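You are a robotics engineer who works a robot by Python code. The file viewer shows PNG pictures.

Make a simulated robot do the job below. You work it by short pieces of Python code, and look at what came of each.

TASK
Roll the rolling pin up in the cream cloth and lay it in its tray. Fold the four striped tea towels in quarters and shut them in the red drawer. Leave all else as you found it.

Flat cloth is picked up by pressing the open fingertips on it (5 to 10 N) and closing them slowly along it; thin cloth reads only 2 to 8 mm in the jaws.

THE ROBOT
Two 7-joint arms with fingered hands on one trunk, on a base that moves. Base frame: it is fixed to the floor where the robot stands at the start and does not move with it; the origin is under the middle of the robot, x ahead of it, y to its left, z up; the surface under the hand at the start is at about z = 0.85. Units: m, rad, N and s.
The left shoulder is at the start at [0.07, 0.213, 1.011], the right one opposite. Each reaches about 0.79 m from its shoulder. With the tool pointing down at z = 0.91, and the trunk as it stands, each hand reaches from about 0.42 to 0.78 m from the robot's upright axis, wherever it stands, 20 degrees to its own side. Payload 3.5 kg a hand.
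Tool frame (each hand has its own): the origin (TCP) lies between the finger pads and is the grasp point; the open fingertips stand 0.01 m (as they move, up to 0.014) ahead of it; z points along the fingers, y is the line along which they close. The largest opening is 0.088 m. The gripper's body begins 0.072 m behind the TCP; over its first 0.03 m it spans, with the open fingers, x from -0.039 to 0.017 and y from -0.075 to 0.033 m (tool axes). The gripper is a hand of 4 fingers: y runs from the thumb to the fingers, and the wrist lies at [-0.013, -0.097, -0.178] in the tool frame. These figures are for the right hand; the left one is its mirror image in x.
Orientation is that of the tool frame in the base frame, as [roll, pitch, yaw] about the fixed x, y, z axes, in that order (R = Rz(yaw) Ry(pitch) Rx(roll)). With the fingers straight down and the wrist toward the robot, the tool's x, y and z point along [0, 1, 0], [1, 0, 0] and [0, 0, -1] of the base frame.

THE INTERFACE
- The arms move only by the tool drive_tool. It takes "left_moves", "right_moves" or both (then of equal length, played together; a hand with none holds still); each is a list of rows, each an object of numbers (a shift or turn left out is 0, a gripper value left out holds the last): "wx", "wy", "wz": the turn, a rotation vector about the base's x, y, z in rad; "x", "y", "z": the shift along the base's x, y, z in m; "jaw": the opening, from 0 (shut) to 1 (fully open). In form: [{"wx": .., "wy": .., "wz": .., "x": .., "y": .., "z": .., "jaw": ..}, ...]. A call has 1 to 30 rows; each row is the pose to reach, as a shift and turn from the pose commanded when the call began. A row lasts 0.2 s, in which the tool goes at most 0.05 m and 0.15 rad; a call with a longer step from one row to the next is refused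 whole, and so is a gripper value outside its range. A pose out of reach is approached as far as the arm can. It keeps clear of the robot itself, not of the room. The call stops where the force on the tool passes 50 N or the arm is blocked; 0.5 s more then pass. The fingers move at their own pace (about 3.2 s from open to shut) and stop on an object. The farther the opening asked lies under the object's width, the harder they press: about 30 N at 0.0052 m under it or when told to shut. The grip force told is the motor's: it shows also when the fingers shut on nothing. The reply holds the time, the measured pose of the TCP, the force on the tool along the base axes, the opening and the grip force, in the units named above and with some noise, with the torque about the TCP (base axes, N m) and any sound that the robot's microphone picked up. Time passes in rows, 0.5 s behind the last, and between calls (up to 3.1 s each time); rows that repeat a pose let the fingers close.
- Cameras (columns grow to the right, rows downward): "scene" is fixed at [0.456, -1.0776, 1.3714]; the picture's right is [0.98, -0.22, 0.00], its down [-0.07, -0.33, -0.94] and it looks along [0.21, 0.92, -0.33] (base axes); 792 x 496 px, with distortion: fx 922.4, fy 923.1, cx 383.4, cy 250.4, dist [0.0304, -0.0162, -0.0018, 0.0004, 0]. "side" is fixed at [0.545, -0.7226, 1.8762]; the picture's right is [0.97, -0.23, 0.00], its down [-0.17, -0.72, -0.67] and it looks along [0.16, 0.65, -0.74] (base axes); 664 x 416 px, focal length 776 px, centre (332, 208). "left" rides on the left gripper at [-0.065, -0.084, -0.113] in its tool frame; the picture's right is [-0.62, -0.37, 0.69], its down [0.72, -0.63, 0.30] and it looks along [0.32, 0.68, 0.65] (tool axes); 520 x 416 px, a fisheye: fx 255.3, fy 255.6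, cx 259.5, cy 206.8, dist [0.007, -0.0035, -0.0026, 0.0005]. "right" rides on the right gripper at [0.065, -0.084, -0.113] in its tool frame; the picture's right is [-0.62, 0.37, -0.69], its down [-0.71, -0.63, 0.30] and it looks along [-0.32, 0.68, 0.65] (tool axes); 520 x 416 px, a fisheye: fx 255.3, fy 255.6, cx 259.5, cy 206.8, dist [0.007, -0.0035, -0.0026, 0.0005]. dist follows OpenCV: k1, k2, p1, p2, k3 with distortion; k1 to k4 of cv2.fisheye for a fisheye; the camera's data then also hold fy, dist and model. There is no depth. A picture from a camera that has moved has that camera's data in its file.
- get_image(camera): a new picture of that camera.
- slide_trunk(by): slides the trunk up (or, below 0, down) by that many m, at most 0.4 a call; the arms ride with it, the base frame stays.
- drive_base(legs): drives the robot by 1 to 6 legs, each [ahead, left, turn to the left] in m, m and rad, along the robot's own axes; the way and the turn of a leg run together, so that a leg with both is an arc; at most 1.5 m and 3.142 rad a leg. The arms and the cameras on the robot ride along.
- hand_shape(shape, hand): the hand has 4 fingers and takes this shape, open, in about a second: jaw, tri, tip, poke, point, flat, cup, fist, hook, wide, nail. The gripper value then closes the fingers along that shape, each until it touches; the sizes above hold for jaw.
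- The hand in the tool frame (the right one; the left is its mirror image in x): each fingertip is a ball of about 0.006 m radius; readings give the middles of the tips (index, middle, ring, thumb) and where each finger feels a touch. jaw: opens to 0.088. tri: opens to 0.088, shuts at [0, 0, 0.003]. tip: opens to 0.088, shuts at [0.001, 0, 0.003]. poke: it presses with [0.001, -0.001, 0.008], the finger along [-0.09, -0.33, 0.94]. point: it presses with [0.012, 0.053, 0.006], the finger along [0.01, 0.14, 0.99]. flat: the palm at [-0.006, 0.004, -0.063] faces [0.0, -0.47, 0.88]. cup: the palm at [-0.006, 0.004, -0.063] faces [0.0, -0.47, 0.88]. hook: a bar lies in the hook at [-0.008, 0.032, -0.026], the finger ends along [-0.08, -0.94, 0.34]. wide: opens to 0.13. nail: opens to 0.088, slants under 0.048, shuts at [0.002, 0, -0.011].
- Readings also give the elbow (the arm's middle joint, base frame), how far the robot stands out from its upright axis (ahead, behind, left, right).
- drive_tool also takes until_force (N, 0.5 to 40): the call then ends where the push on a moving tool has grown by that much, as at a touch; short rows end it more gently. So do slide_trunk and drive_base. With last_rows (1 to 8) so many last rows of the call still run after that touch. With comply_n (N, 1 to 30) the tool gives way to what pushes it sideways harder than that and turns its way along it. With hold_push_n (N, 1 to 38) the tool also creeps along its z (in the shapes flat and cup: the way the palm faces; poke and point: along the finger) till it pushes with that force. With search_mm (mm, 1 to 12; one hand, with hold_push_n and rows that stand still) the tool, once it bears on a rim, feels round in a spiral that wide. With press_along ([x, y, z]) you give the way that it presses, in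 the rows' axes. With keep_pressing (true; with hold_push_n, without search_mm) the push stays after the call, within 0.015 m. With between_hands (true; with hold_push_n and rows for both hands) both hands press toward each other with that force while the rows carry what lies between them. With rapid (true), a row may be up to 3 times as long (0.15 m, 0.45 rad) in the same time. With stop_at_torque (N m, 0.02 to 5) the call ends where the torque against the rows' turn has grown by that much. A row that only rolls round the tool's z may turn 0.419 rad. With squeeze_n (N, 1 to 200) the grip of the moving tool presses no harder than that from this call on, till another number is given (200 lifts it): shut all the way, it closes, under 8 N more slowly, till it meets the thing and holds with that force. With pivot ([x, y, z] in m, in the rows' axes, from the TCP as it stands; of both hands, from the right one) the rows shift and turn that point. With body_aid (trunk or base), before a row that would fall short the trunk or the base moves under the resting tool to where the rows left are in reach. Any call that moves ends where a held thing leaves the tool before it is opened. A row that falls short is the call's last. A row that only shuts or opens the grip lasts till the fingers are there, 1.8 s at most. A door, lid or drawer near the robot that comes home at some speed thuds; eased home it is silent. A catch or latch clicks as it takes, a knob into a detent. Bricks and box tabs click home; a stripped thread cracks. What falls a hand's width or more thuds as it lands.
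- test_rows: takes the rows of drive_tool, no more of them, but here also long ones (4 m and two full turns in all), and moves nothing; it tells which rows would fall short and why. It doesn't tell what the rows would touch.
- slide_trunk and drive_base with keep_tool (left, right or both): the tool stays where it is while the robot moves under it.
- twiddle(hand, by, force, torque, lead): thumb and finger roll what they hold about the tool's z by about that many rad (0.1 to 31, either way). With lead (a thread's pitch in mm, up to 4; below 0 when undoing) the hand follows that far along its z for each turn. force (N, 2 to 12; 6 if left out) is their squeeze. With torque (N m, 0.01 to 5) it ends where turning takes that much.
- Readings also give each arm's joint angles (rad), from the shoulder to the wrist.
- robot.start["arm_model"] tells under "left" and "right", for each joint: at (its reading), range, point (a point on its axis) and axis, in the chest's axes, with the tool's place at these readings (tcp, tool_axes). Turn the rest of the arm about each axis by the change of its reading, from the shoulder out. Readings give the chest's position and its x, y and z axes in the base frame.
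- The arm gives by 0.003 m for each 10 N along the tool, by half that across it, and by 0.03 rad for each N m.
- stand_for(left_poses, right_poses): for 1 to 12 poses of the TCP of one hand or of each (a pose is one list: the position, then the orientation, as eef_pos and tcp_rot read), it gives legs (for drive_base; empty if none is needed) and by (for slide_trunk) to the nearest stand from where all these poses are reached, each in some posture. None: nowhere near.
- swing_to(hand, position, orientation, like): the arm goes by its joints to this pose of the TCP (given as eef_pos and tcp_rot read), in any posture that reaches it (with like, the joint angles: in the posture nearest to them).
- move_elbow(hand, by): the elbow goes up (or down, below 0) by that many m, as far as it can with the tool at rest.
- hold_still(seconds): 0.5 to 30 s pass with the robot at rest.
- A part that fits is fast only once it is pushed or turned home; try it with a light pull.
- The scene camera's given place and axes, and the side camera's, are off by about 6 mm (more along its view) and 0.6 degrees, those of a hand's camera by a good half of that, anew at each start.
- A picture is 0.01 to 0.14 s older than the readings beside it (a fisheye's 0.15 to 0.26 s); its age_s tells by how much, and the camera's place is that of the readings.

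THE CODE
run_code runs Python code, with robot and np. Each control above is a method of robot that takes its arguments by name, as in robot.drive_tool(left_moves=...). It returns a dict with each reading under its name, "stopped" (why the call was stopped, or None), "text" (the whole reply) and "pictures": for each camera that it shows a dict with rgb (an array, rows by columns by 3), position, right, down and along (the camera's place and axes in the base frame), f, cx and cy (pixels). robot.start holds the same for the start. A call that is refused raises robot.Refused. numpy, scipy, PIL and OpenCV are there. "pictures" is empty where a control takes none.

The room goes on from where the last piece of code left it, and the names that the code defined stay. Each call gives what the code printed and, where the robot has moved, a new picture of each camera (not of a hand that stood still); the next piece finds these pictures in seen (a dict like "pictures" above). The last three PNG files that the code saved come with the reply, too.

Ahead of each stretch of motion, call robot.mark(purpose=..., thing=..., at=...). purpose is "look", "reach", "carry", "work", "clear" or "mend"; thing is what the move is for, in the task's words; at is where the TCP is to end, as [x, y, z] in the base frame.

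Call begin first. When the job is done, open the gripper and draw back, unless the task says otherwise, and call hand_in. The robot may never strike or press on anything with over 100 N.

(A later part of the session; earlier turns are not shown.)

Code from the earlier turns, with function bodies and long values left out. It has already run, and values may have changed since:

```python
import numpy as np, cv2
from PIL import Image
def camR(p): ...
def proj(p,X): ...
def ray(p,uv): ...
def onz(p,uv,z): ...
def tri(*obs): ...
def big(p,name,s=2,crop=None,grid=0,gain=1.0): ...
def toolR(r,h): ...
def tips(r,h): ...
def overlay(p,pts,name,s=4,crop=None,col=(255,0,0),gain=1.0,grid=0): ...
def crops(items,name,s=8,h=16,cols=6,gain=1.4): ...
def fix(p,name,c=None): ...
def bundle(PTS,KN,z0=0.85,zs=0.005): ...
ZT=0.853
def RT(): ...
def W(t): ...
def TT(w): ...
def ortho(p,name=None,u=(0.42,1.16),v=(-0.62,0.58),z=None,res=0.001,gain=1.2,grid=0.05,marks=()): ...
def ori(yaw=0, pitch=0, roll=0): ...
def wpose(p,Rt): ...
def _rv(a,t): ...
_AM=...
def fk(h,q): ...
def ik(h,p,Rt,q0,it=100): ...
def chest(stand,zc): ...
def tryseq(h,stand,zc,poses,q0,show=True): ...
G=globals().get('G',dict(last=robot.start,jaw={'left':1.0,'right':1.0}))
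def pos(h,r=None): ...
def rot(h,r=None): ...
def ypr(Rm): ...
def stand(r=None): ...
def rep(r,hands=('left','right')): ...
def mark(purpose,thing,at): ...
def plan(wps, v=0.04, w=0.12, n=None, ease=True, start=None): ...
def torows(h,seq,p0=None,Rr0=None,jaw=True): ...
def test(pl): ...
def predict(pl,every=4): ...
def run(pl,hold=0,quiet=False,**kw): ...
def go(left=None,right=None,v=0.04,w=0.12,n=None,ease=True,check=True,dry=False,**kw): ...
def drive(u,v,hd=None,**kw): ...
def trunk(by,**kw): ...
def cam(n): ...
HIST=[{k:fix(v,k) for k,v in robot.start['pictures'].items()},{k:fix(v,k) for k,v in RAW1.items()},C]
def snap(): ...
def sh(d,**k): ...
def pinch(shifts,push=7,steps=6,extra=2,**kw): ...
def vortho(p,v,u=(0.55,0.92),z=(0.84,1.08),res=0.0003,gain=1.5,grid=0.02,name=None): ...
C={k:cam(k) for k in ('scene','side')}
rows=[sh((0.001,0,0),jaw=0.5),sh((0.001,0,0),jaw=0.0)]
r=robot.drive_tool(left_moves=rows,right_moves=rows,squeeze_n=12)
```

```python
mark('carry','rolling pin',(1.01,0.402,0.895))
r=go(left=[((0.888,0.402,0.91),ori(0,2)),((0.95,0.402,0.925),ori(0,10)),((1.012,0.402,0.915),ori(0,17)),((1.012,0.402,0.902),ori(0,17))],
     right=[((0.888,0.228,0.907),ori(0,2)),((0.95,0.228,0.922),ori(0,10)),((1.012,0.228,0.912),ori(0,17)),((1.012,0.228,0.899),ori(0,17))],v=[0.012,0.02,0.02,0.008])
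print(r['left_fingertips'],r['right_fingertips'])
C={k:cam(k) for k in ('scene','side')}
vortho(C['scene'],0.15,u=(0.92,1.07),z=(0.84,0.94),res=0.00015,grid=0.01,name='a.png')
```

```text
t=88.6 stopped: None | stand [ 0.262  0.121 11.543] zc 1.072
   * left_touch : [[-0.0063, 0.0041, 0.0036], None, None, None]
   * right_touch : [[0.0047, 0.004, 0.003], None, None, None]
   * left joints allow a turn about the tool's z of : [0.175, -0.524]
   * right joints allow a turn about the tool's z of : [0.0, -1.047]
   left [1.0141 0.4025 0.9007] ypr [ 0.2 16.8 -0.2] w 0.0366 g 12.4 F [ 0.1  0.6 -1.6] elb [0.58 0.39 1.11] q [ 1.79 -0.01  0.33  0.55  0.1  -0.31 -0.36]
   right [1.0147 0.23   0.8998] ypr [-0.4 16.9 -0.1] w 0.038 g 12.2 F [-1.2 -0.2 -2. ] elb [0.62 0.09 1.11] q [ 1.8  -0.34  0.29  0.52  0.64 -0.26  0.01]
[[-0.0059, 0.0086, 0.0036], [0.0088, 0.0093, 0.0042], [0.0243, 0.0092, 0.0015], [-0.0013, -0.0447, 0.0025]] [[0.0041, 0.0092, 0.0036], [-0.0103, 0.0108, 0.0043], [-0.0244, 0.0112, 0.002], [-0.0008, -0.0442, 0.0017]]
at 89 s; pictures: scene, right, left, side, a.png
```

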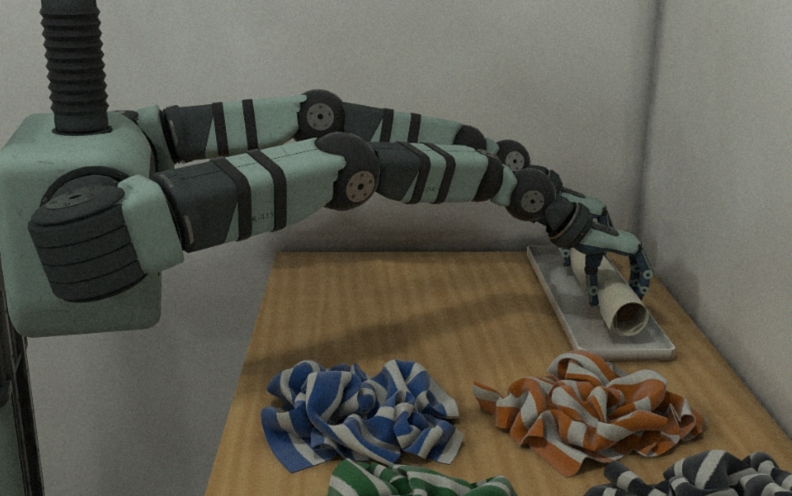

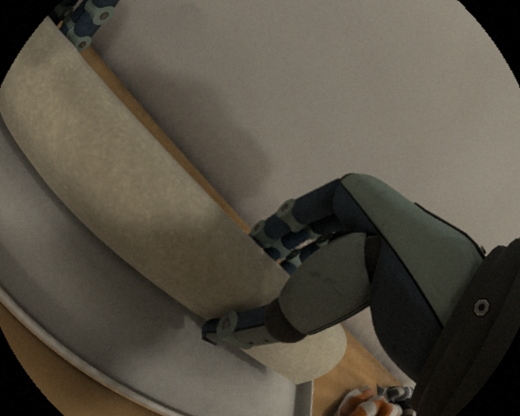

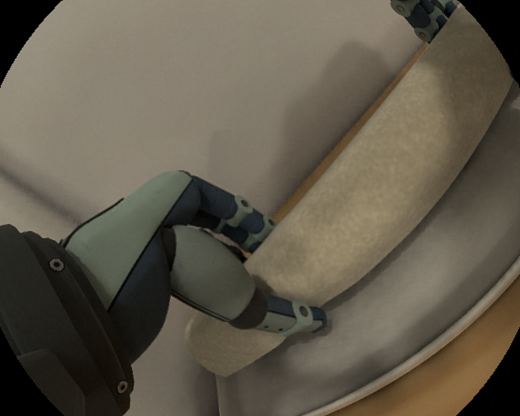

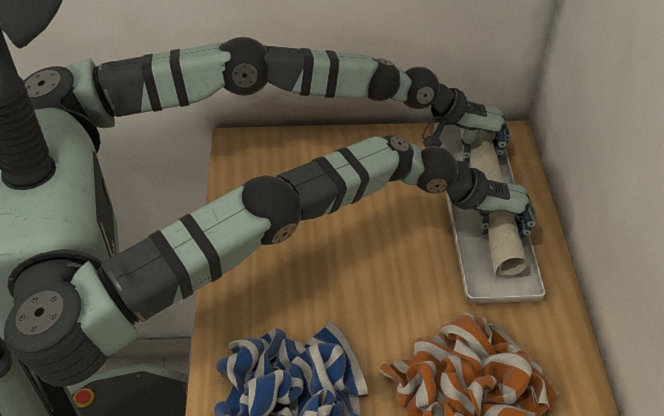

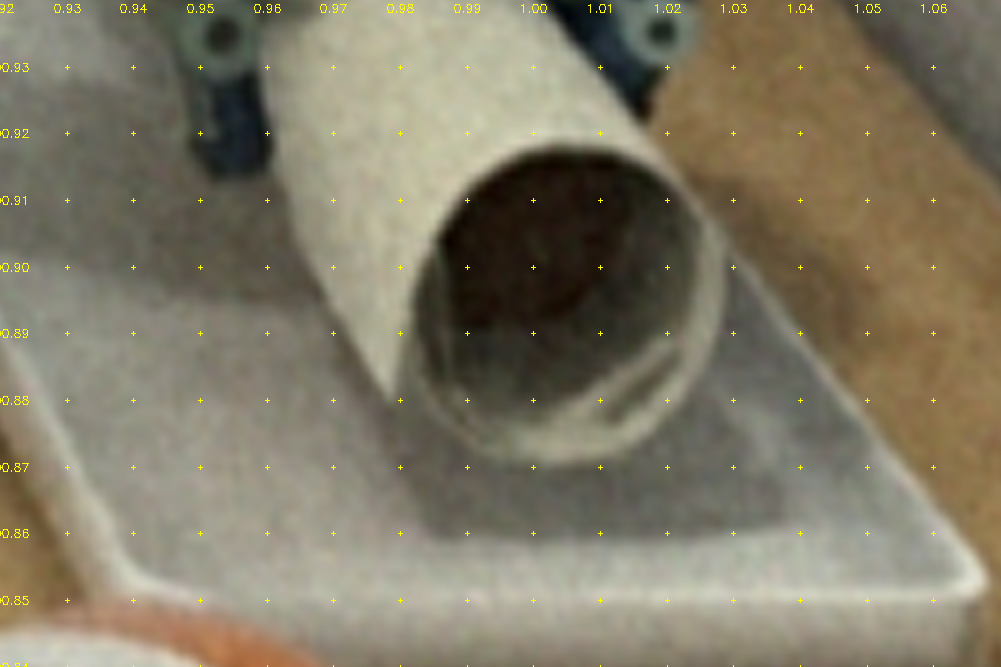

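```python
mark('carry','rolling pin',(1.006,0.402,0.888))
pL,pR=pos('left'),pos('right')
r=go(left=[((1.006,0.402,0.886),)],right=[((1.006,0.229,0.884),)],v=0.004,ease=False,until_force=2.0)
mark('clear','rolling pin',(0.99,0.402,0.95))
rows=[dict(jaw=0.95)]
r=robot.drive_tool(left_moves=rows,right_moves=rows,squeeze_n=200); G['jaw']=dict(left=0.95,right=0.95); rep(r); print(r['left_fingertips'],r['right_fingertips'])
C={k:cam(k) for k in ('scene','side')}
vortho(C['scene'],0.15,u=(0.92,1.07),z=(0.84,0.94),res=0.00015,grid=0.01,name='a.png')
```

```text
t=91.2 stopped: stopped in row 5 (left hand): the force on the tool changed by as much as was asked; the commanded pose now lies on the row's line, as far along as the tool got | stand [ 0.262  0.121 11.543] zc 1.072
   * right_touch : [[0.0046, 0.0038, 0.0033], None, None, None]
   * left joints allow a turn about the tool's z of : [0.349, -0.524]
   * right joints allow a turn about the tool's z of : [0.175, -1.047]
   * stopped in row 5 (left hand) : the force on the tool changed by as much as was asked; the commanded pose now lies on the row's line, as far along as the tool got
   left [1.0035 0.401  0.8867] ypr [ 0.2 16.8 -0.2] w 0.0366 g 11.6 F [ 0.3 -0.9 -1.3] elb [0.57 0.4  1.12] q [ 1.84  0.02  0.33  0.7   0.09 -0.21 -0.35]
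   right [1.0038 0.228  0.8839] ypr [-0.5 16.9 -0.1] w 0.038 g 12.1 F [-1.5  1.1 -1.9] elb [0.62 0.08 1.12] q [ 1.85 -0.32  0.34  0.68  0.64 -0.16  0.04]
t=92.6 stopped: None | stand [ 0.262  0.121 11.543] zc 1.072
   * left_mean force : [0.01, -0.7, -0.25]
   * right_mean force : [-0.66, 1.32, -0.91]
   * left joints allow a turn about the tool's z of : [0.349, -0.524]
   * right joints allow a turn about the tool's z of : [0.175, -1.047]
   left [1.003  0.4021 0.8875] ypr [ 0.4 16.9 -0.3] w 0.0799 g 0.0 F [ 0.2 -0.2  0.1] elb [0.57 0.4  1.12] q [ 1.84  0.02  0.33  0.7   0.09 -0.21 -0.35]
   right [1.0034 0.2267 0.8841] ypr [-0.4 16.9 -0.1] w 0.0822 g 0.2 F [-0.9  0.8 -0.5] elb [0.62 0.08 1.12] q [ 1.85 -0.32  0.34  0.69  0.64 -0.15  0.04]
[[-0.005, 0.048, 0.0019], [0.0084, 0.0489, 0.0034], [0.0233, 0.0473, 0.0003], [0.0, -0.0473, 0.0014]] [[0.0044, 0.0475, 0.0033], [-0.0109, 0.0468, 0.0036], [-0.0229, 0.0487, -0.0006], [-0.0003, -0.0487, 0.002]]
at 93 s; pictures: scene, right, left, side, a.png
```

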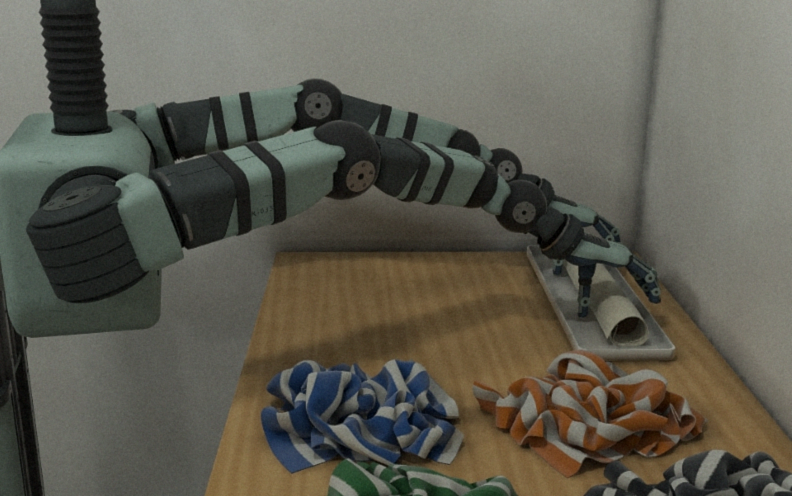

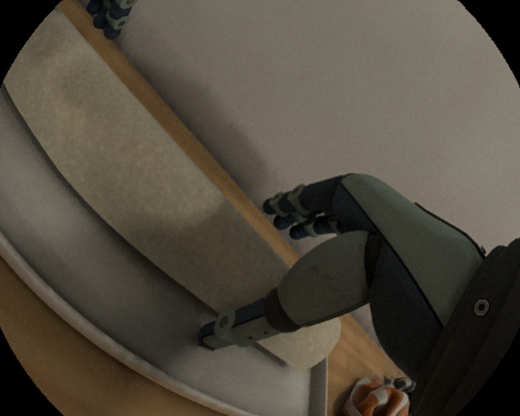

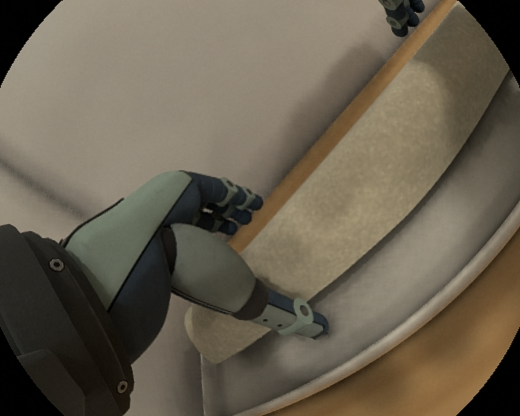

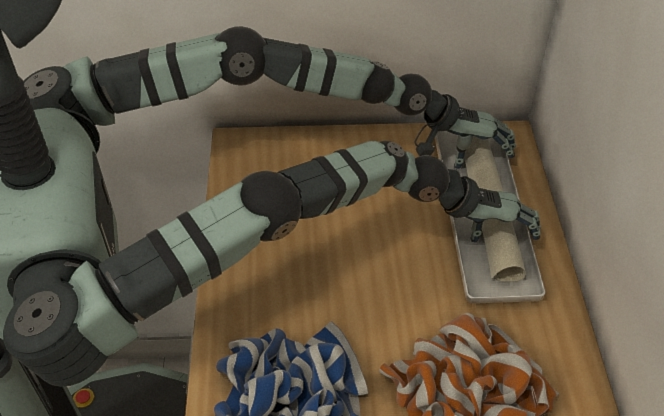

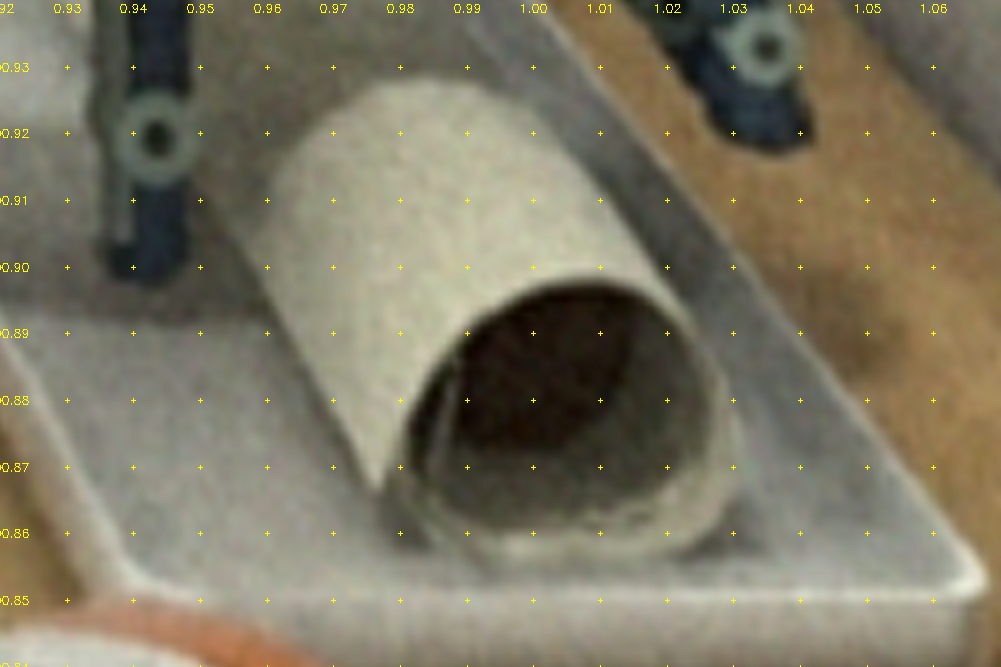

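```python
mark('clear','rolling pin',(0.78,0.30,1.0))
r=go(left=[((0.995,0.402,0.935),),((0.93,0.38,0.975),ori(0,12)),((0.78,0.30,1.0),ori(0,5),0.7)],right=[((0.995,0.227,0.932),),((0.93,0.17,0.99),ori(0,12)),((0.76,-0.13,1.05),ori(0,5),0.6)],v=[0.018,0.04,0.045])
```

```text
t=96.8 stopped: None | stand [ 0.262  0.121 11.543] zc 1.072
   * left joints allow a turn about the tool's z of : [2.618, -0.873]
   * right joints allow a turn about the tool's z of : [4.014, -3.84]
   left [0.7804 0.2987 1.0003] ypr [-0.   4.8  0.2] w 0.0611 g 0.0 F [-0.2 -0.2 -0.1] elb [0.43 0.38 1.33] q [ 2.7   0.07  0.49  1.88  0.35 -0.13 -0.06]
   right [ 0.7596 -0.1294  1.0508] ypr [-0.1  5.1  0.3] w 0.0538 g 0.1 F [-0.5  0.1 -0.5] elb [ 0.47 -0.32  1.21] q [ 2.96  1.13  0.78  2.14  1.39 -0.05 -0.5 ]
at 97 s; pictures: scene, right, left, side
```

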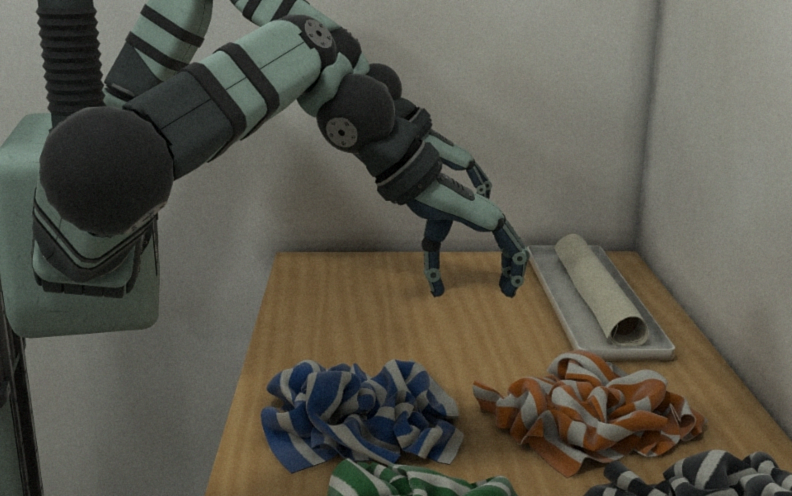

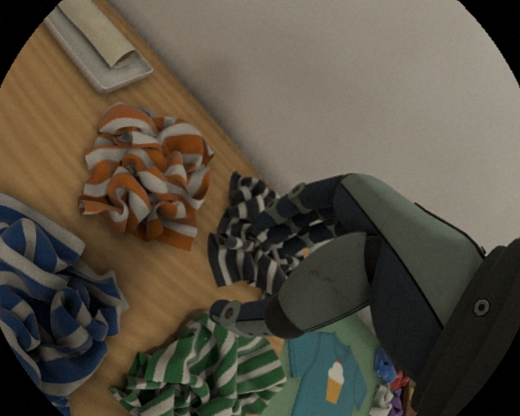

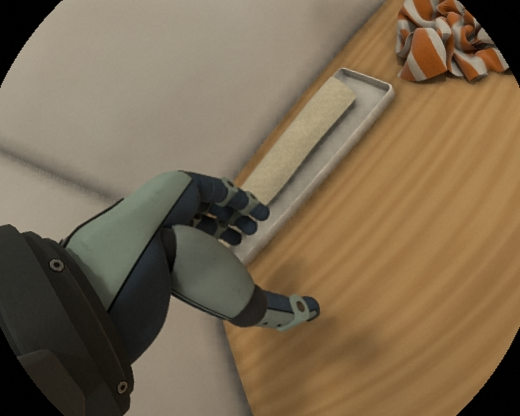

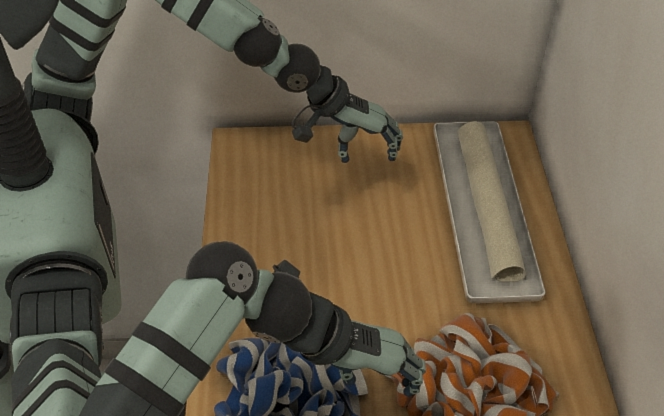

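```python
lib10 = r'''
def camavg(n,k=4):
    ps=[cam(n) for _ in range(k)]; p=dict(ps[-1])
    p['rgb']=np.mean([q['rgb'].astype(float) for q in ps],0).round().astype(np.uint8)
    p['position']=np.mean([q['position'] for q in ps],0)
    for a in ('right','down','along'): p[a]=np.mean([q[a] for q in ps],0)
    return p
def view(p,tgt,half=0.15,size=800,gain=1.5,name=None,up=None,marks=(),grid=100):
    # virtual pinhole picture from camera p, looking at table-frame point tgt; returns a camera dict
    o=np.asarray(p['position']); d=W(tgt)-o; D=np.linalg.norm(d); d=d/D
    upv=W(up) if up is not None else (np.array([0,0,1.]) if abs(d[2])<0.75 else W([1,0,0.3]))
    rt=np.cross(d,upv); rt/=np.linalg.norm(rt); dn=np.cross(d,rt); f=size/2*D/half; c=(size-1)/2
    X,Y=np.meshgrid((np.arange(size)-c)/f,(np.arange(size)-c)/f)
    uv=proj(p,o+d+X[...,None]*rt+Y[...,None]*dn).astype(np.float32)
    im=cv2.remap(np.ascontiguousarray(p['rgb']),uv[...,0],uv[...,1],cv2.INTER_LANCZOS4)
    im=(255*np.clip(im/255.*gain,0,1)**0.8).astype(np.uint8)
    q=dict(position=o,right=rt,down=dn,along=d,f=f,cx=c,cy=c)
    if grid:
        for a in range(grid,size,grid):
            cv2.putText(im,str(a),(a-12,12),0,0.4,(255,255,0),1); cv2.putText(im,str(a),(1,a+4),0,0.4,(255,255,0),1)
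            for b in range(grid,size,grid): cv2.drawMarker(im,(a,b),(255,255,0),cv2.MARKER_CROSS,5,1)
    for i,m in enumerate(marks):
        a=proj(q,W(m)); a=(int(a[0]),int(a[1])); cv2.circle(im,a,5,(255,0,255),1); cv2.putText(im,str(i),(a[0]+6,a[1]-6),0,0.5,(255,0,255),1)
    q['rgb']=im
    if name: Image.fromarray(im).save(name)
    return q
def show(name,*vs,cols=2):
    ims=[v['rgb'] if isinstance(v,dict) else v for v in vs]
    cols=min(cols,len(ims))
    while len(ims)%cols: ims.append(np.zeros_like(ims[0]))
    Image.fromarray(np.vstack([np.hstack(ims[i:i+cols]) for i in range(0,len(ims),cols)])).save(name)
def T3(*obs):
    X,e=tri(*obs); return TT(X).round(4),e
def TZ(p,uv,z=None): return TT(onz(p,uv,ZT if z is None else z)).round(4)
'''
open('lib.py','a').write(lib10); exec(lib10)
RA=camavg('right'); SC=camavg('scene')
print(len(HIST),[TT(h['right']['position']).round(2) for h in HIST])
tb=(0.65,-0.035,0.875)
vb=[view(HIST[0]['right'],tb,0.16),view(HIST[3]['right'],tb,0.16),view(SC,tb,0.15),view(HIST[0]['side'],tb,0.15)]
show('a.png',*vb)
vo=[view(RA,(0.91,-0.04,0.875),0.16),view(RA,(0.97,-0.28,0.875),0.16),view(RA,(0.69,-0.29,0.875),0.16),view(RA,tb,0.16)]
show('b.png',*vo)
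```

```text
11 [array([ 0.4 , -0.08,  1.03]), array([0.67, 0.03, 1.09]), array([0.67, 0.03, 1.09]), array([0.53, 0.04, 1.09]), array([0.53, 0.04, 1.09]), array([0.53, 0.04, 1.09]), array([0.49, 0.29, 0.97]), array([0.5 , 0.28, 1.  ]), array([0.52, 0.29, 0.97]), array([0.64, 0.29, 1.01]), array([0.49, 0.26, 0.9 ])]
at 97 s; pictures: a.png, b.png
```

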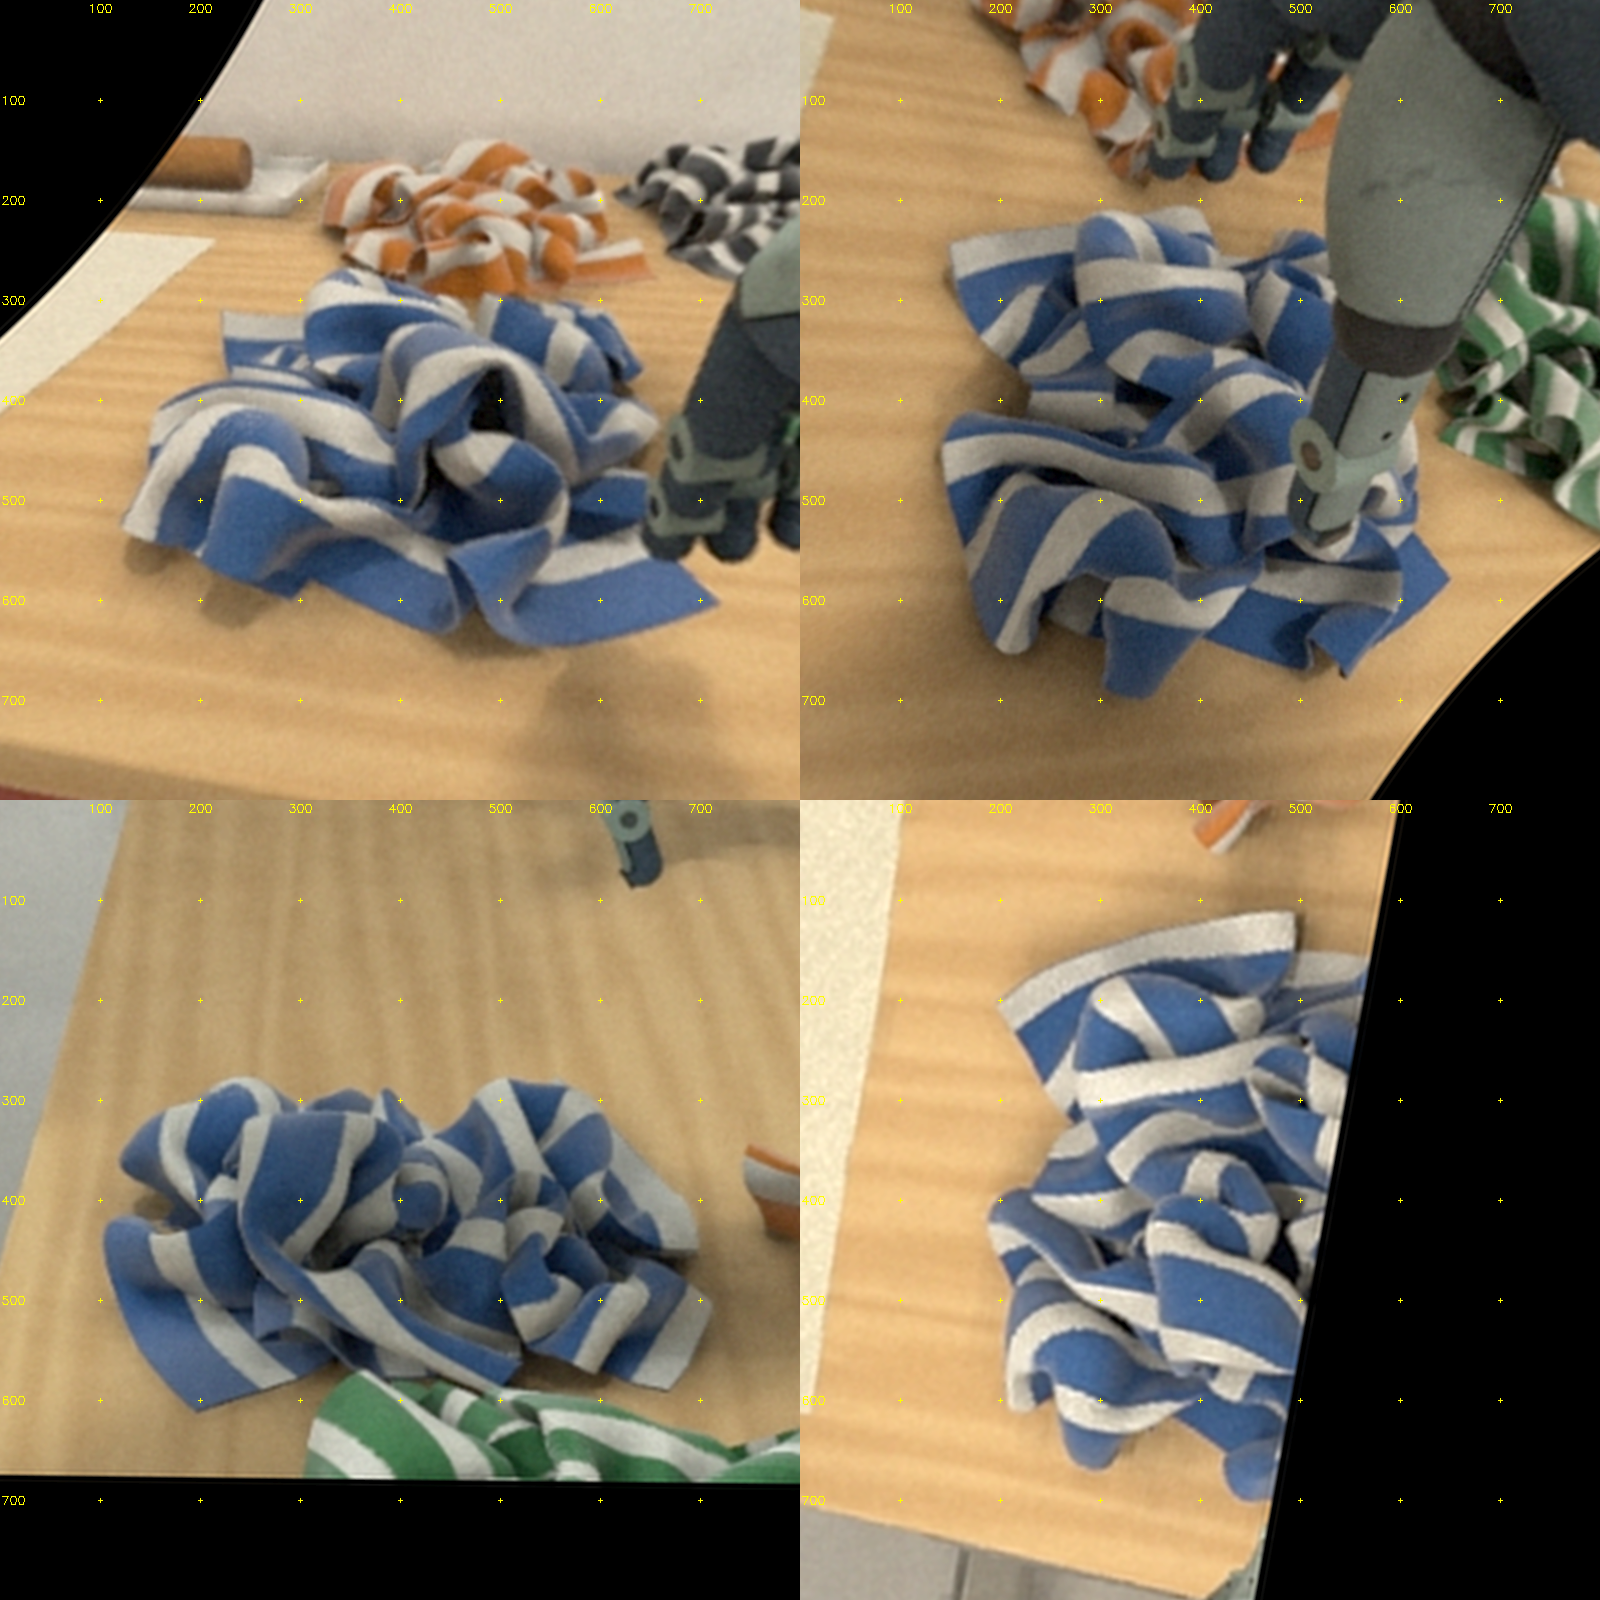

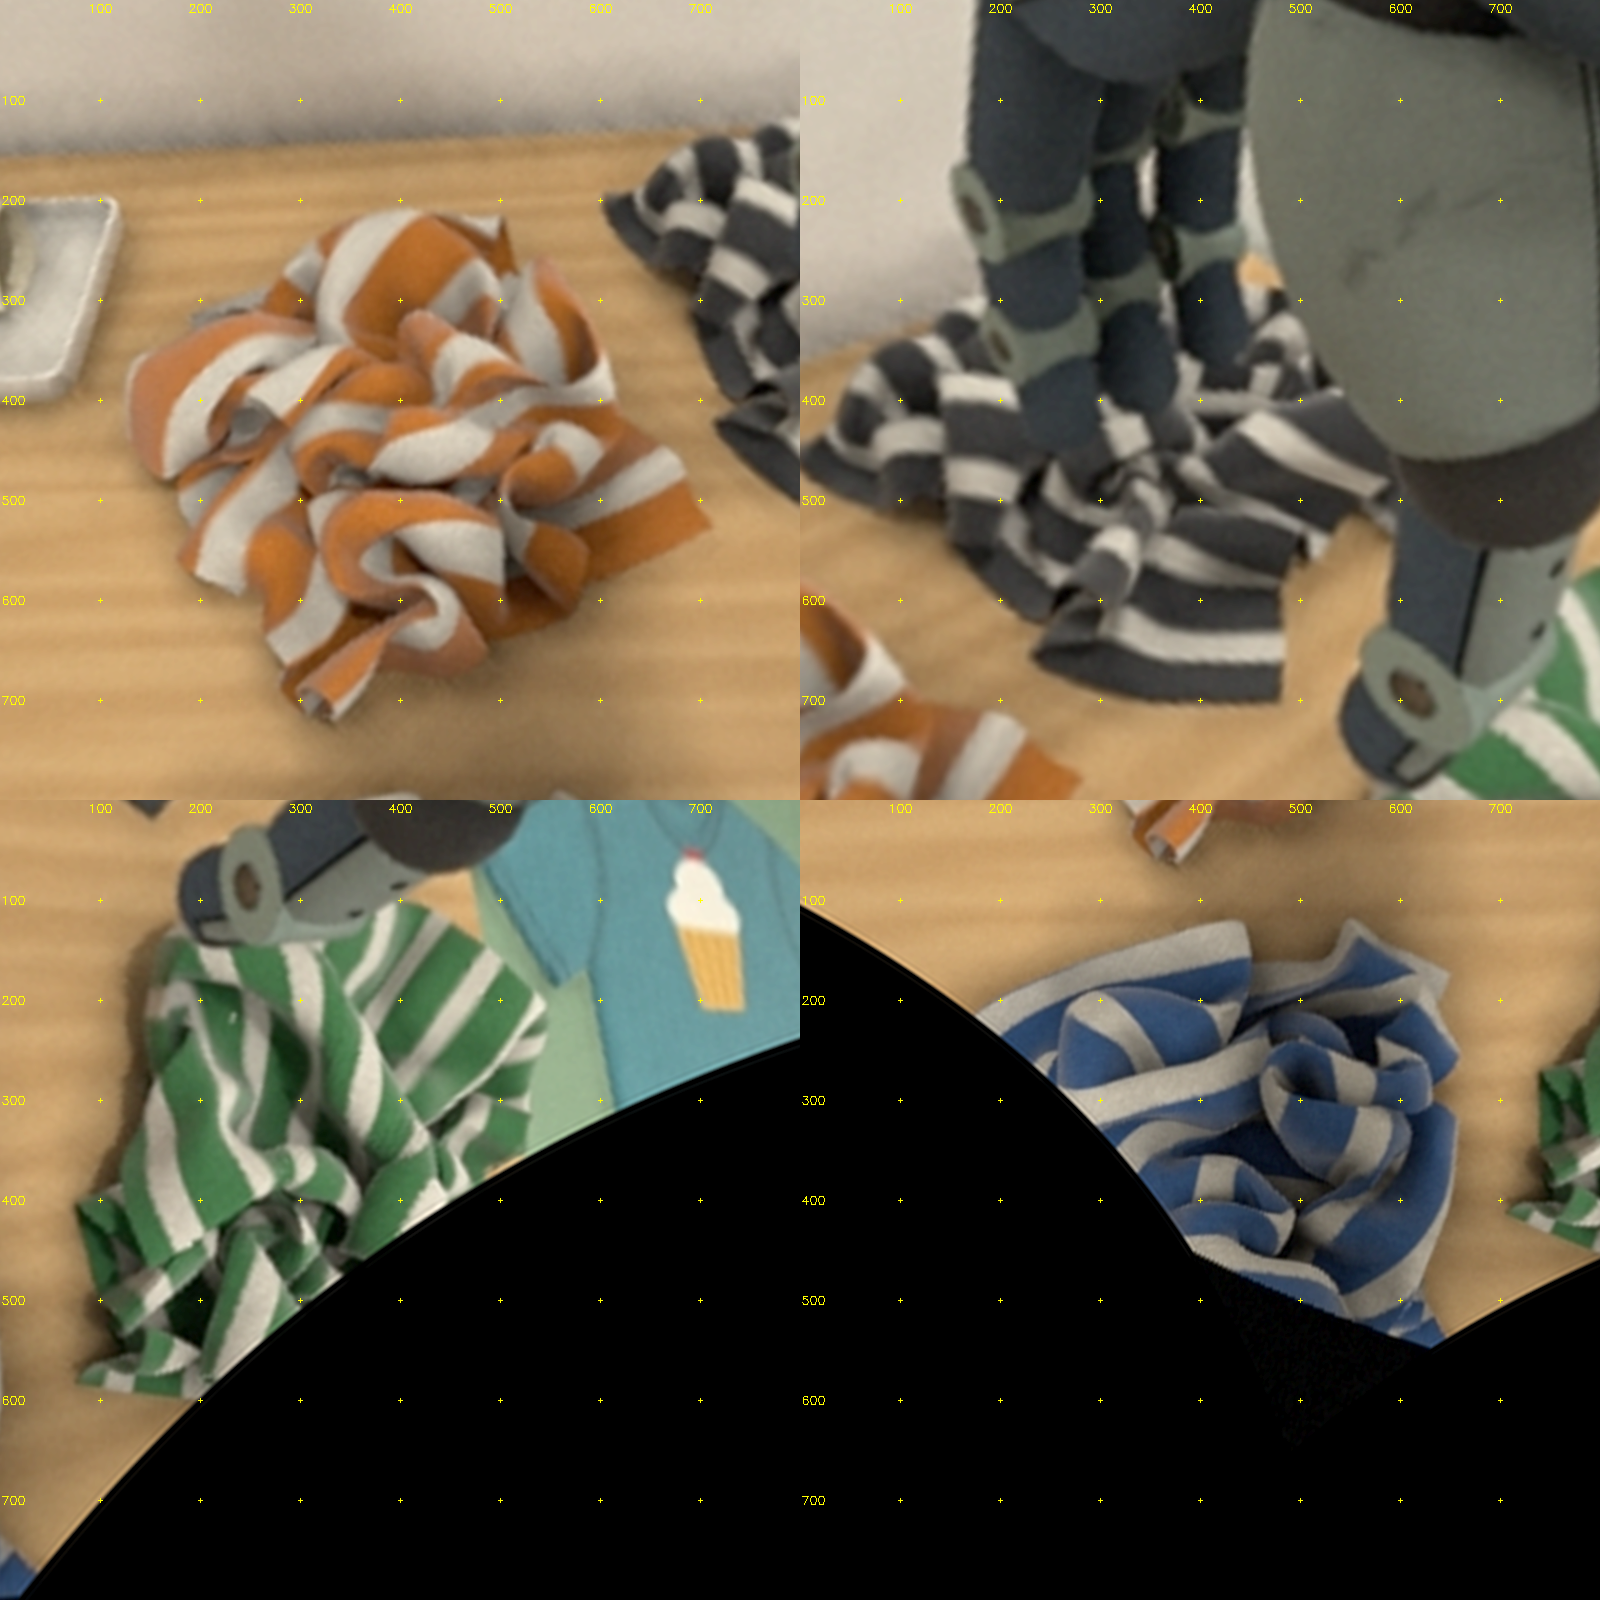

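```python
print('b2',T3((vb[0],(220,312)),(vb[1],(148,243)),(vb[3],(198,210))))
print('b4',T3((vb[2],(668,590)),(vo[3],(649,173))), T3((vb[2],(668,590)),(vo[3],(649,173)),(vb[0],(642,375))))
print('e1',T3((vb[2],(698,452)),(vb[3],(497,112)),(vo[3],(445,122))))
print('e2',T3((vb[2],(712,510)),(vo[3],(550,118))))
print('b1',T3((vb[0],(720,603)),(vb[1],(650,578)),(vb[2],(198,612))))
# drawer front extents from the first pictures
def onu(p,uv,u):
    o,d=ray(p,uv); o=TT(o); d=TT(d); return (o+d*(u-o[0])/d[0]).round(3)
L0,R0c=HIST[0]['left'],HIST[0]['right']
print('front L',[onu(L0,uv,0.525) for uv in [(253,272),(380,181),(330,166)]],'R',[onu(R0c,uv,0.525) for uv in [(248,364),(275,369),(38,35),(120,212)]])
print('table edge bottom',[onu(L0,uv,0.5) for uv in [(330,166),(420,91)]])
for st,zc in [((-0.12,0.045,11.6),1.07),((-0.2,0.03,11.6),1.07),((-0.2,0.03,11.6),1.0)]:
    print(st,zc); tryseq('right',st,zc,[((0.40,-0.1,0.95),ori(0,20)),((0.44,0.06,0.79),ori(3,50)),((0.495,0.07,0.76),ori(3,50)),((0.35,0.07,0.76),ori(3,50)),((0.21,0.07,0.76),ori(3,45))],G['last']['right_joint angles'])
```

```text
b2 (array([0.7106, 0.065 , 0.879 ]), [0.0006, 0.0009, 0.0007])
b4 (array([ 0.7447, -0.1319,  0.8525]), [0.0001, 0.0001]) (array([ 0.7437, -0.1358,  0.8507]), [0.0037, 0.0037, 0.0063])
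e1 (array([ 0.7619, -0.0492,  0.8608]), [0.0007, 0.001, 0.0007])
e2 (array([ 0.7635, -0.0904,  0.8606]), [0.0004, 0.0004])
b1 (array([ 0.5825, -0.149 ,  0.8525]), [0.0011, 0.0011, 0.0005])
front L [array([0.525, 0.387, 0.722]), array([0.525, 0.169, 0.726]), array([0.525, 0.195, 0.802])] R [array([ 0.525, -0.329,  0.721]), array([ 0.525, -0.33 ,  0.775]), array([0.525, 0.286, 0.723]), array([ 0.525, -0.045,  0.711])]
table edge bottom [array([0.5  , 0.189, 0.833]), array([0.5  , 0.096, 0.833])]
(-0.12, 0.045, 11.6) 1.07
   right [ 0.4  -0.1   0.95] err 0.0000 q [2.52 0.77 0.75 2.41 1.15 0.62 0.11] elbow [ 0.172 -0.306  1.243]
   right [0.44 0.06 0.79] err 0.0419 q [ 1.73 -0.36  0.32  1.66  1.43  1.02  1.19] elbow [0.234 0.016 1.088]
   right [0.495 0.07  0.76 ] err 0.0000 q [ 1.54 -0.36  0.27  1.36  1.4   1.06  1.09] elbow [0.233 0.015 1.035]
   right [0.35 0.07 0.76] err 0.1032 q [ 1.73 -0.36  0.41  1.78  1.43  1.03  1.18] elbow [0.233 0.018 1.087]
   right [0.21 0.07 0.76] err 0.1732 q [ 1.99 -0.36  0.67  2.24  1.43  0.8   1.27] elbow [0.215 0.021 1.159]
(-0.2, 0.03, 11.6) 1.07
   right [ 0.4  -0.1   0.95] err 0.0001 q [ 2.38  0.72  0.77  2.06  0.94  0.57 -0.19] elbow [ 0.118 -0.305  1.226]
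   right [0.44 0.06 0.79] err 0.0000 q [1.61 0.07 0.73 1.48 0.87 1.41 0.13] elbow [ 0.199 -0.106  1.061]
   right [0.495 0.07  0.76 ] err 0.0000 q [ 1.55 -0.1   0.47  1.13  0.62  1.15  0.11] elbow [ 0.186 -0.063  1.038]
   right [0.35 0.07 0.76] err 0.0000 q [ 1.3   0.22  1.1   1.66  1.05  1.83 -0.02] elbow [ 0.19  -0.147  0.98 ]
   right [0.21 0.07 0.76] err 0.0384 q [ 1.44  0.17  0.74  2.08 -0.    1.97 -0.72] elbow [ 0.198 -0.135  1.012]
(-0.2, 0.03, 11.6) 1.0
   right [ 0.4  -0.1   0.95] err 0.0000 q [ 2.53  0.71  0.82  2.01  1.03  0.37 -0.22] elbow [ 0.093 -0.307  1.184]
   right [0.44 0.06 0.79] err 0.0000 q [1.76 0.09 0.83 1.6  1.22 1.33 0.37] elbow [ 0.198 -0.109  1.037]
   right [0.495 0.07  0.76 ] err 0.0000 q [ 1.75 -0.09  0.51  1.33  0.79  1.11  0.24] elbow [ 0.187 -0.066  1.03 ]
   right [0.35 0.07 0.76] err 0.0000 q [ 1.17  0.35  1.56  1.83  1.37  1.92 -0.14] elbow [ 0.183 -0.183  0.888]
   right [0.21 0.07 0.76] err 0.0446 q [ 1.55  0.32  0.89  2.28 -0.    1.97 -0.9 ] elbow [ 0.204 -0.175  0.978]
at 97 s; pictures: none, as the robot has not moved
```

```python
def seqcheck(h,st,zc,wps,q0,show=True):
    pc,Rc=chest(st,zc); q=np.array(q0); x,Rm,_,_=fk(h,q)
    pl=plan({h:wps},start={h:(Rc@x+pc,Rc@Rm,1.0)})[h]; me=0; mv=-9; mm=9; rg=_AM[h]['rg']; wj=-1
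    for p,Rm,j in pl:
        q,e,pts=ik(h,Rc.T@(p-pc),Rc.T@Rm,q,40); el=Rc@pts[3]+pc; me=max(me,e); mv=max(mv,el[1])
        m=np.minimum(q-rg[:,0],rg[:,1]-q)
        if m.min()<mm: mm=m.min(); wj=m.argmin()+1
    if show: print('  ',h,st,zc,'err %.4f margin %.2f (j%d) elbow max v %.2f'%(me,mm,wj,mv),'end q',q.round(2),el.round(2))
    return q,me,mm
for st in [(-0.1,0.045,11.6),(-0.15,0.035,11.6),(-0.15,0.12,11.6),(-0.1,0.12,0),(-0.15,0.1,0)]:
  for zc in (1.07,1.2):
    for h,yw in (('right',6),('left',0)):
        seqcheck(h,st,zc,[((0.43,0.07,0.82),ori(yw,42)),((0.495,0.07,0.76),ori(yw,42)),((0.42,0.07,0.76),ori(yw,25)),((0.2,0.07,0.76),ori(yw,0))],G['last'][h+'_joint angles'])
```

```text
right (-0.1, 0.045, 11.6) 1.07 err 0.0239 margin 0.04 (j2) elbow max v 0.03 end q [ 1.95 -0.36  0.98  2.42  1.43  0.47  1.32] [0.23 0.03 1.15]
   left (-0.1, 0.045, 11.6) 1.07 err 0.0047 margin 0.04 (j2) elbow max v 0.29 end q [ 1.87 -0.36  1.09  2.27  1.43  0.57  0.92] [0.2  0.19 1.14]
   right (-0.1, 0.045, 11.6) 1.2 err 0.0212 margin 0.04 (j2) elbow max v 0.02 end q [ 1.44 -0.36  0.66  2.01  1.43  0.82  1.16] [0.24 0.02 1.14]
   left (-0.1, 0.045, 11.6) 1.2 err 0.0001 margin 0.04 (j2) elbow max v 0.33 end q [ 0.57  0.18  1.74  1.88  1.43  1.58 -0.48] [0.08 0.33 0.95]
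   right (-0.15, 0.035, 11.6) 1.07 err 0.0001 margin 0.04 (j5) elbow max v 0.01 end q [ 2.09 -0.35  0.83  2.3   1.12  0.49  1.09] [0.17 0.01 1.19]
   left (-0.15, 0.035, 11.6) 1.07 err 0.0002 margin 0.04 (j2) elbow max v 0.28 end q [ 1.85 -0.21  1.07  2.15  1.31  0.61  0.62] [0.16 0.23 1.13]
   right (-0.15, 0.035, 11.6) 1.2 err 0.0002 margin 0.04 (j2) elbow max v 0.01 end q [ 1.58 -0.36  0.59  1.94  1.16  0.75  0.95] [0.2  0.01 1.18]
   left (-0.15, 0.035, 11.6) 1.2 err 0.0002 margin 0.04 (j2) elbow max v 0.34 end q [ 0.85  0.21  1.54  1.81  1.13  1.34 -0.56] [0.08 0.34 1.01]
   right (-0.15, 0.12, 11.6) 1.07 err 0.0141 margin 0.04 (j2) elbow max v 0.09 end q [ 2.15 -0.36  0.55  2.47  0.89  0.7   1.1 ] [0.17 0.09 1.2 ]
   left (-0.15, 0.12, 11.6) 1.07 err 0.0002 margin 0.04 (j2) elbow max v 0.36 end q [ 0.24 -0.27  2.32  1.9   1.21  1.97 -1.41] [-0.02  0.26  0.8 ]
   right (-0.15, 0.12, 11.6) 1.2 err 0.0002 margin 0.04 (j5) elbow max v 0.08 end q [ 1.58 -0.29  0.39  2.14  1.09  0.95  1.07] [0.21 0.08 1.18]
   left (-0.15, 0.12, 11.6) 1.2 err 0.0439 margin 0.04 (j2) elbow max v 0.37 end q [ 0.65  0.07  1.53  1.68  0.11  1.49 -1.58] [0.05 0.37 0.96]
   right (-0.1, 0.12, 0) 1.07 err 0.0087 margin 0.04 (j2) elbow max v 0.03 end q [ 1.95 -0.36  0.89  2.47  1.37  0.66  1.19] [0.22 0.03 1.15]
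   left (-0.1, 0.12, 0) 1.07 err 0.0223 margin 0.04 (j2) elbow max v 0.32 end q [ 1.87 -0.36  1.13  2.17  1.43  0.44  0.98] [0.23 0.2  1.14]
   right (-0.1, 0.12, 0) 1.2 err 0.0126 margin 0.04 (j2) elbow max v 0.02 end q [ 1.46 -0.34  0.58  2.1   1.35  0.98  1.02] [0.24 0.02 1.15]
   left (-0.1, 0.12, 0) 1.2 err 0.0002 margin 0.04 (j2) elbow max v 0.33 end q [ 0.37  0.07  1.95  1.78  1.41  1.8  -0.55] [0.08 0.33 0.93]
   right (-0.15, 0.1, 0) 1.07 err 0.0002 margin 0.04 (j2) elbow max v 0.01 end q [ 2.17 -0.36  0.74  2.34  0.9   0.61  0.85] [0.15 0.01 1.21]
   left (-0.15, 0.1, 0) 1.07 err 0.0002 margin 0.04 (j2) elbow max v 0.30 end q [ 1.88 -0.31  1.06  2.11  1.38  0.48  0.88] [0.18 0.2  1.14]
   right (-0.15, 0.1, 0) 1.2 err 0.0051 margin 0.04 (j2) elbow max v 0.00 end q [ 1.63 -0.36  0.52  1.98  0.94  0.85  0.69] [0.19 0.   1.19]
   left (-0.15, 0.1, 0) 1.2 err 0.0002 margin 0.04 (j2) elbow max v 0.31 end q [ 1.3  -0.19  0.99  1.73  1.43  0.93  0.55] [0.19 0.23 1.11]
at 97 s; pictures: none, as the robot has not moved
```

```python
seqcheck('right',(-0.16,0.12,11.6),1.2,[((0.43,0.05,0.83),ori(8,45)),((0.498,0.05,0.7585),ori(8,45)),((0.42,0.05,0.76),ori(8,30)),((0.19,0.05,0.757),ori(12,5))],G['last']['right_joint angles'])
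mark('reach','red drawer',(0.455,0.05,0.80))
trunk(0.13)
drive(-0.16,0.12,11.6)
r=go(right=[((0.37,-0.04,1.0),ori(5,25),0.45),((0.42,0.05,0.845),ori(6,45),0.35),((0.462,0.05,0.795),ori(6,45),0.35)],v=[0.048,0.045,0.03])
```

```text
right (-0.16, 0.12, 11.6) 1.2 err 0.0002 margin 0.05 (j1) elbow max v 0.01 end q [1.28 0.39 0.83 2.15 1.18 1.4  0.29] [ 0.23 -0.11  1.1 ]
t=98.9 stopped: None | stand [ 0.262  0.121 11.543] zc 1.202
   left [0.7813 0.2987 1.1298] ypr [0.  4.8 0.3] w 0.0611 g 0.0 F [-0.5 -0.3  0.4] elb [0.43 0.39 1.46] q [ 2.7   0.09  0.51  1.88  0.37 -0.12 -0.07]
   right [ 0.7609 -0.1304  1.1795] ypr [-0.1  5.1  0.3] w 0.0538 g 0.2 F [-0.5  0.1 -0.5] elb [ 0.47 -0.32  1.34] q [ 2.96  1.13  0.78  2.14  1.39 -0.05 -0.5 ]
t=102.0 stopped: None | stand [-0.163  0.119 12.001] zc 1.202
   left [0.3544 0.2973 1.1315] ypr [0.4 5.  0.2] w 0.0611 g 0.0 F [ 0.1 -0.3 -0.2] elb [0.01 0.38 1.46] q [ 2.7   0.09  0.51  1.88  0.37 -0.12 -0.07]
   right [ 0.3364 -0.1313  1.1815] ypr [0.2 5.2 0.3] w 0.0538 g 0.0 F [-0.7  0.7 -0.6] elb [ 0.05 -0.32  1.34] q [ 2.96  1.13  0.78  2.14  1.39 -0.05 -0.5 ]
t=105.4 stopped: None | stand [-0.163  0.119 12.001] zc 1.202
   * right joints allow a turn about the tool's z of : [2.618, -2.618]
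   right [0.4624 0.0514 0.7942] ypr [ 5.8 44.9  0.2] w 0.0307 g 0.1 F [-0.9  1.  -0.5] elb [ 0.23 -0.08  1.11] q [ 1.36  0.24  0.25  1.37 -0.74  1.35 -0.95]
at 105 s; pictures: scene, right, left, side
```

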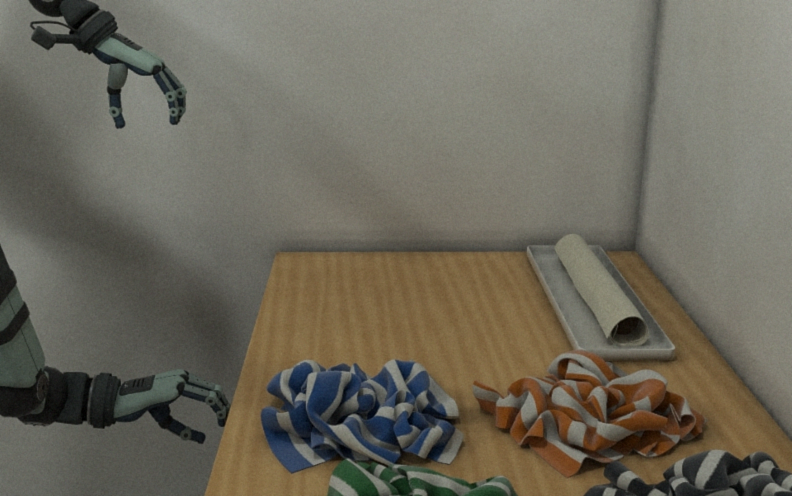

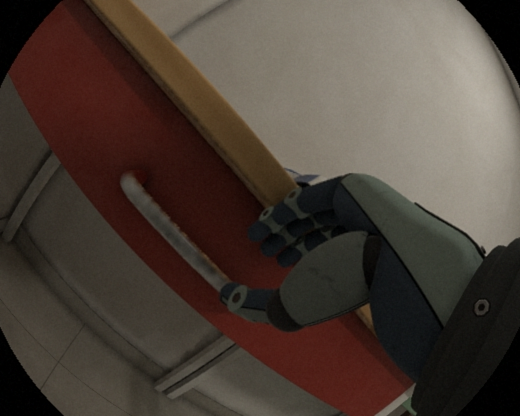

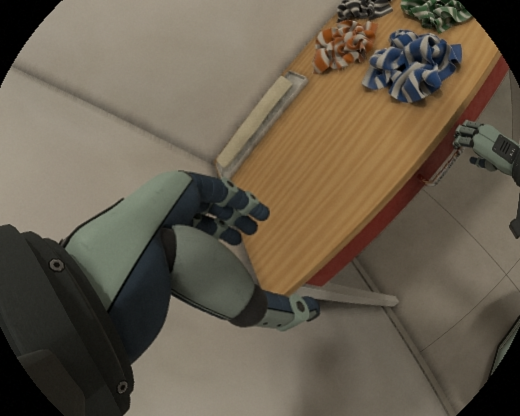

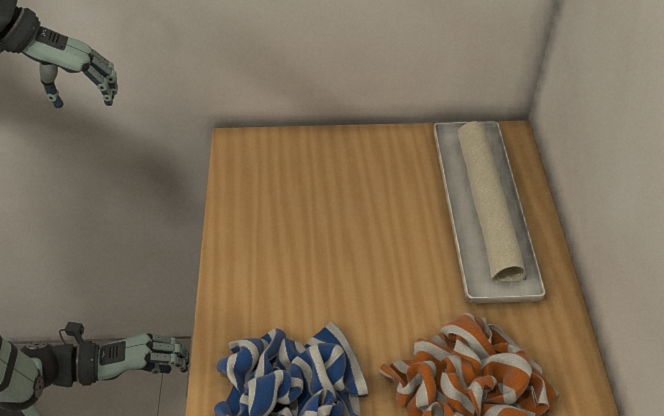

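```python
C=snap()
bar=[(0.491,v,0.7655) for v in (0.14,0.12,0.1,0.08,0.06,0.002)]
a=view(C['right'],(0.491,0.1,0.77),0.08,marks=bar+[(0.5,0.1,0.833),(0.5,0.1,0.853)],gain=2.2); b=view(C['left'],(0.491,0.07,0.77),0.12,marks=bar+list(TT(tips(G['last'],'right'))))
show('a.png',a,b)
```

```text
at 105 s; pictures: a.png
```

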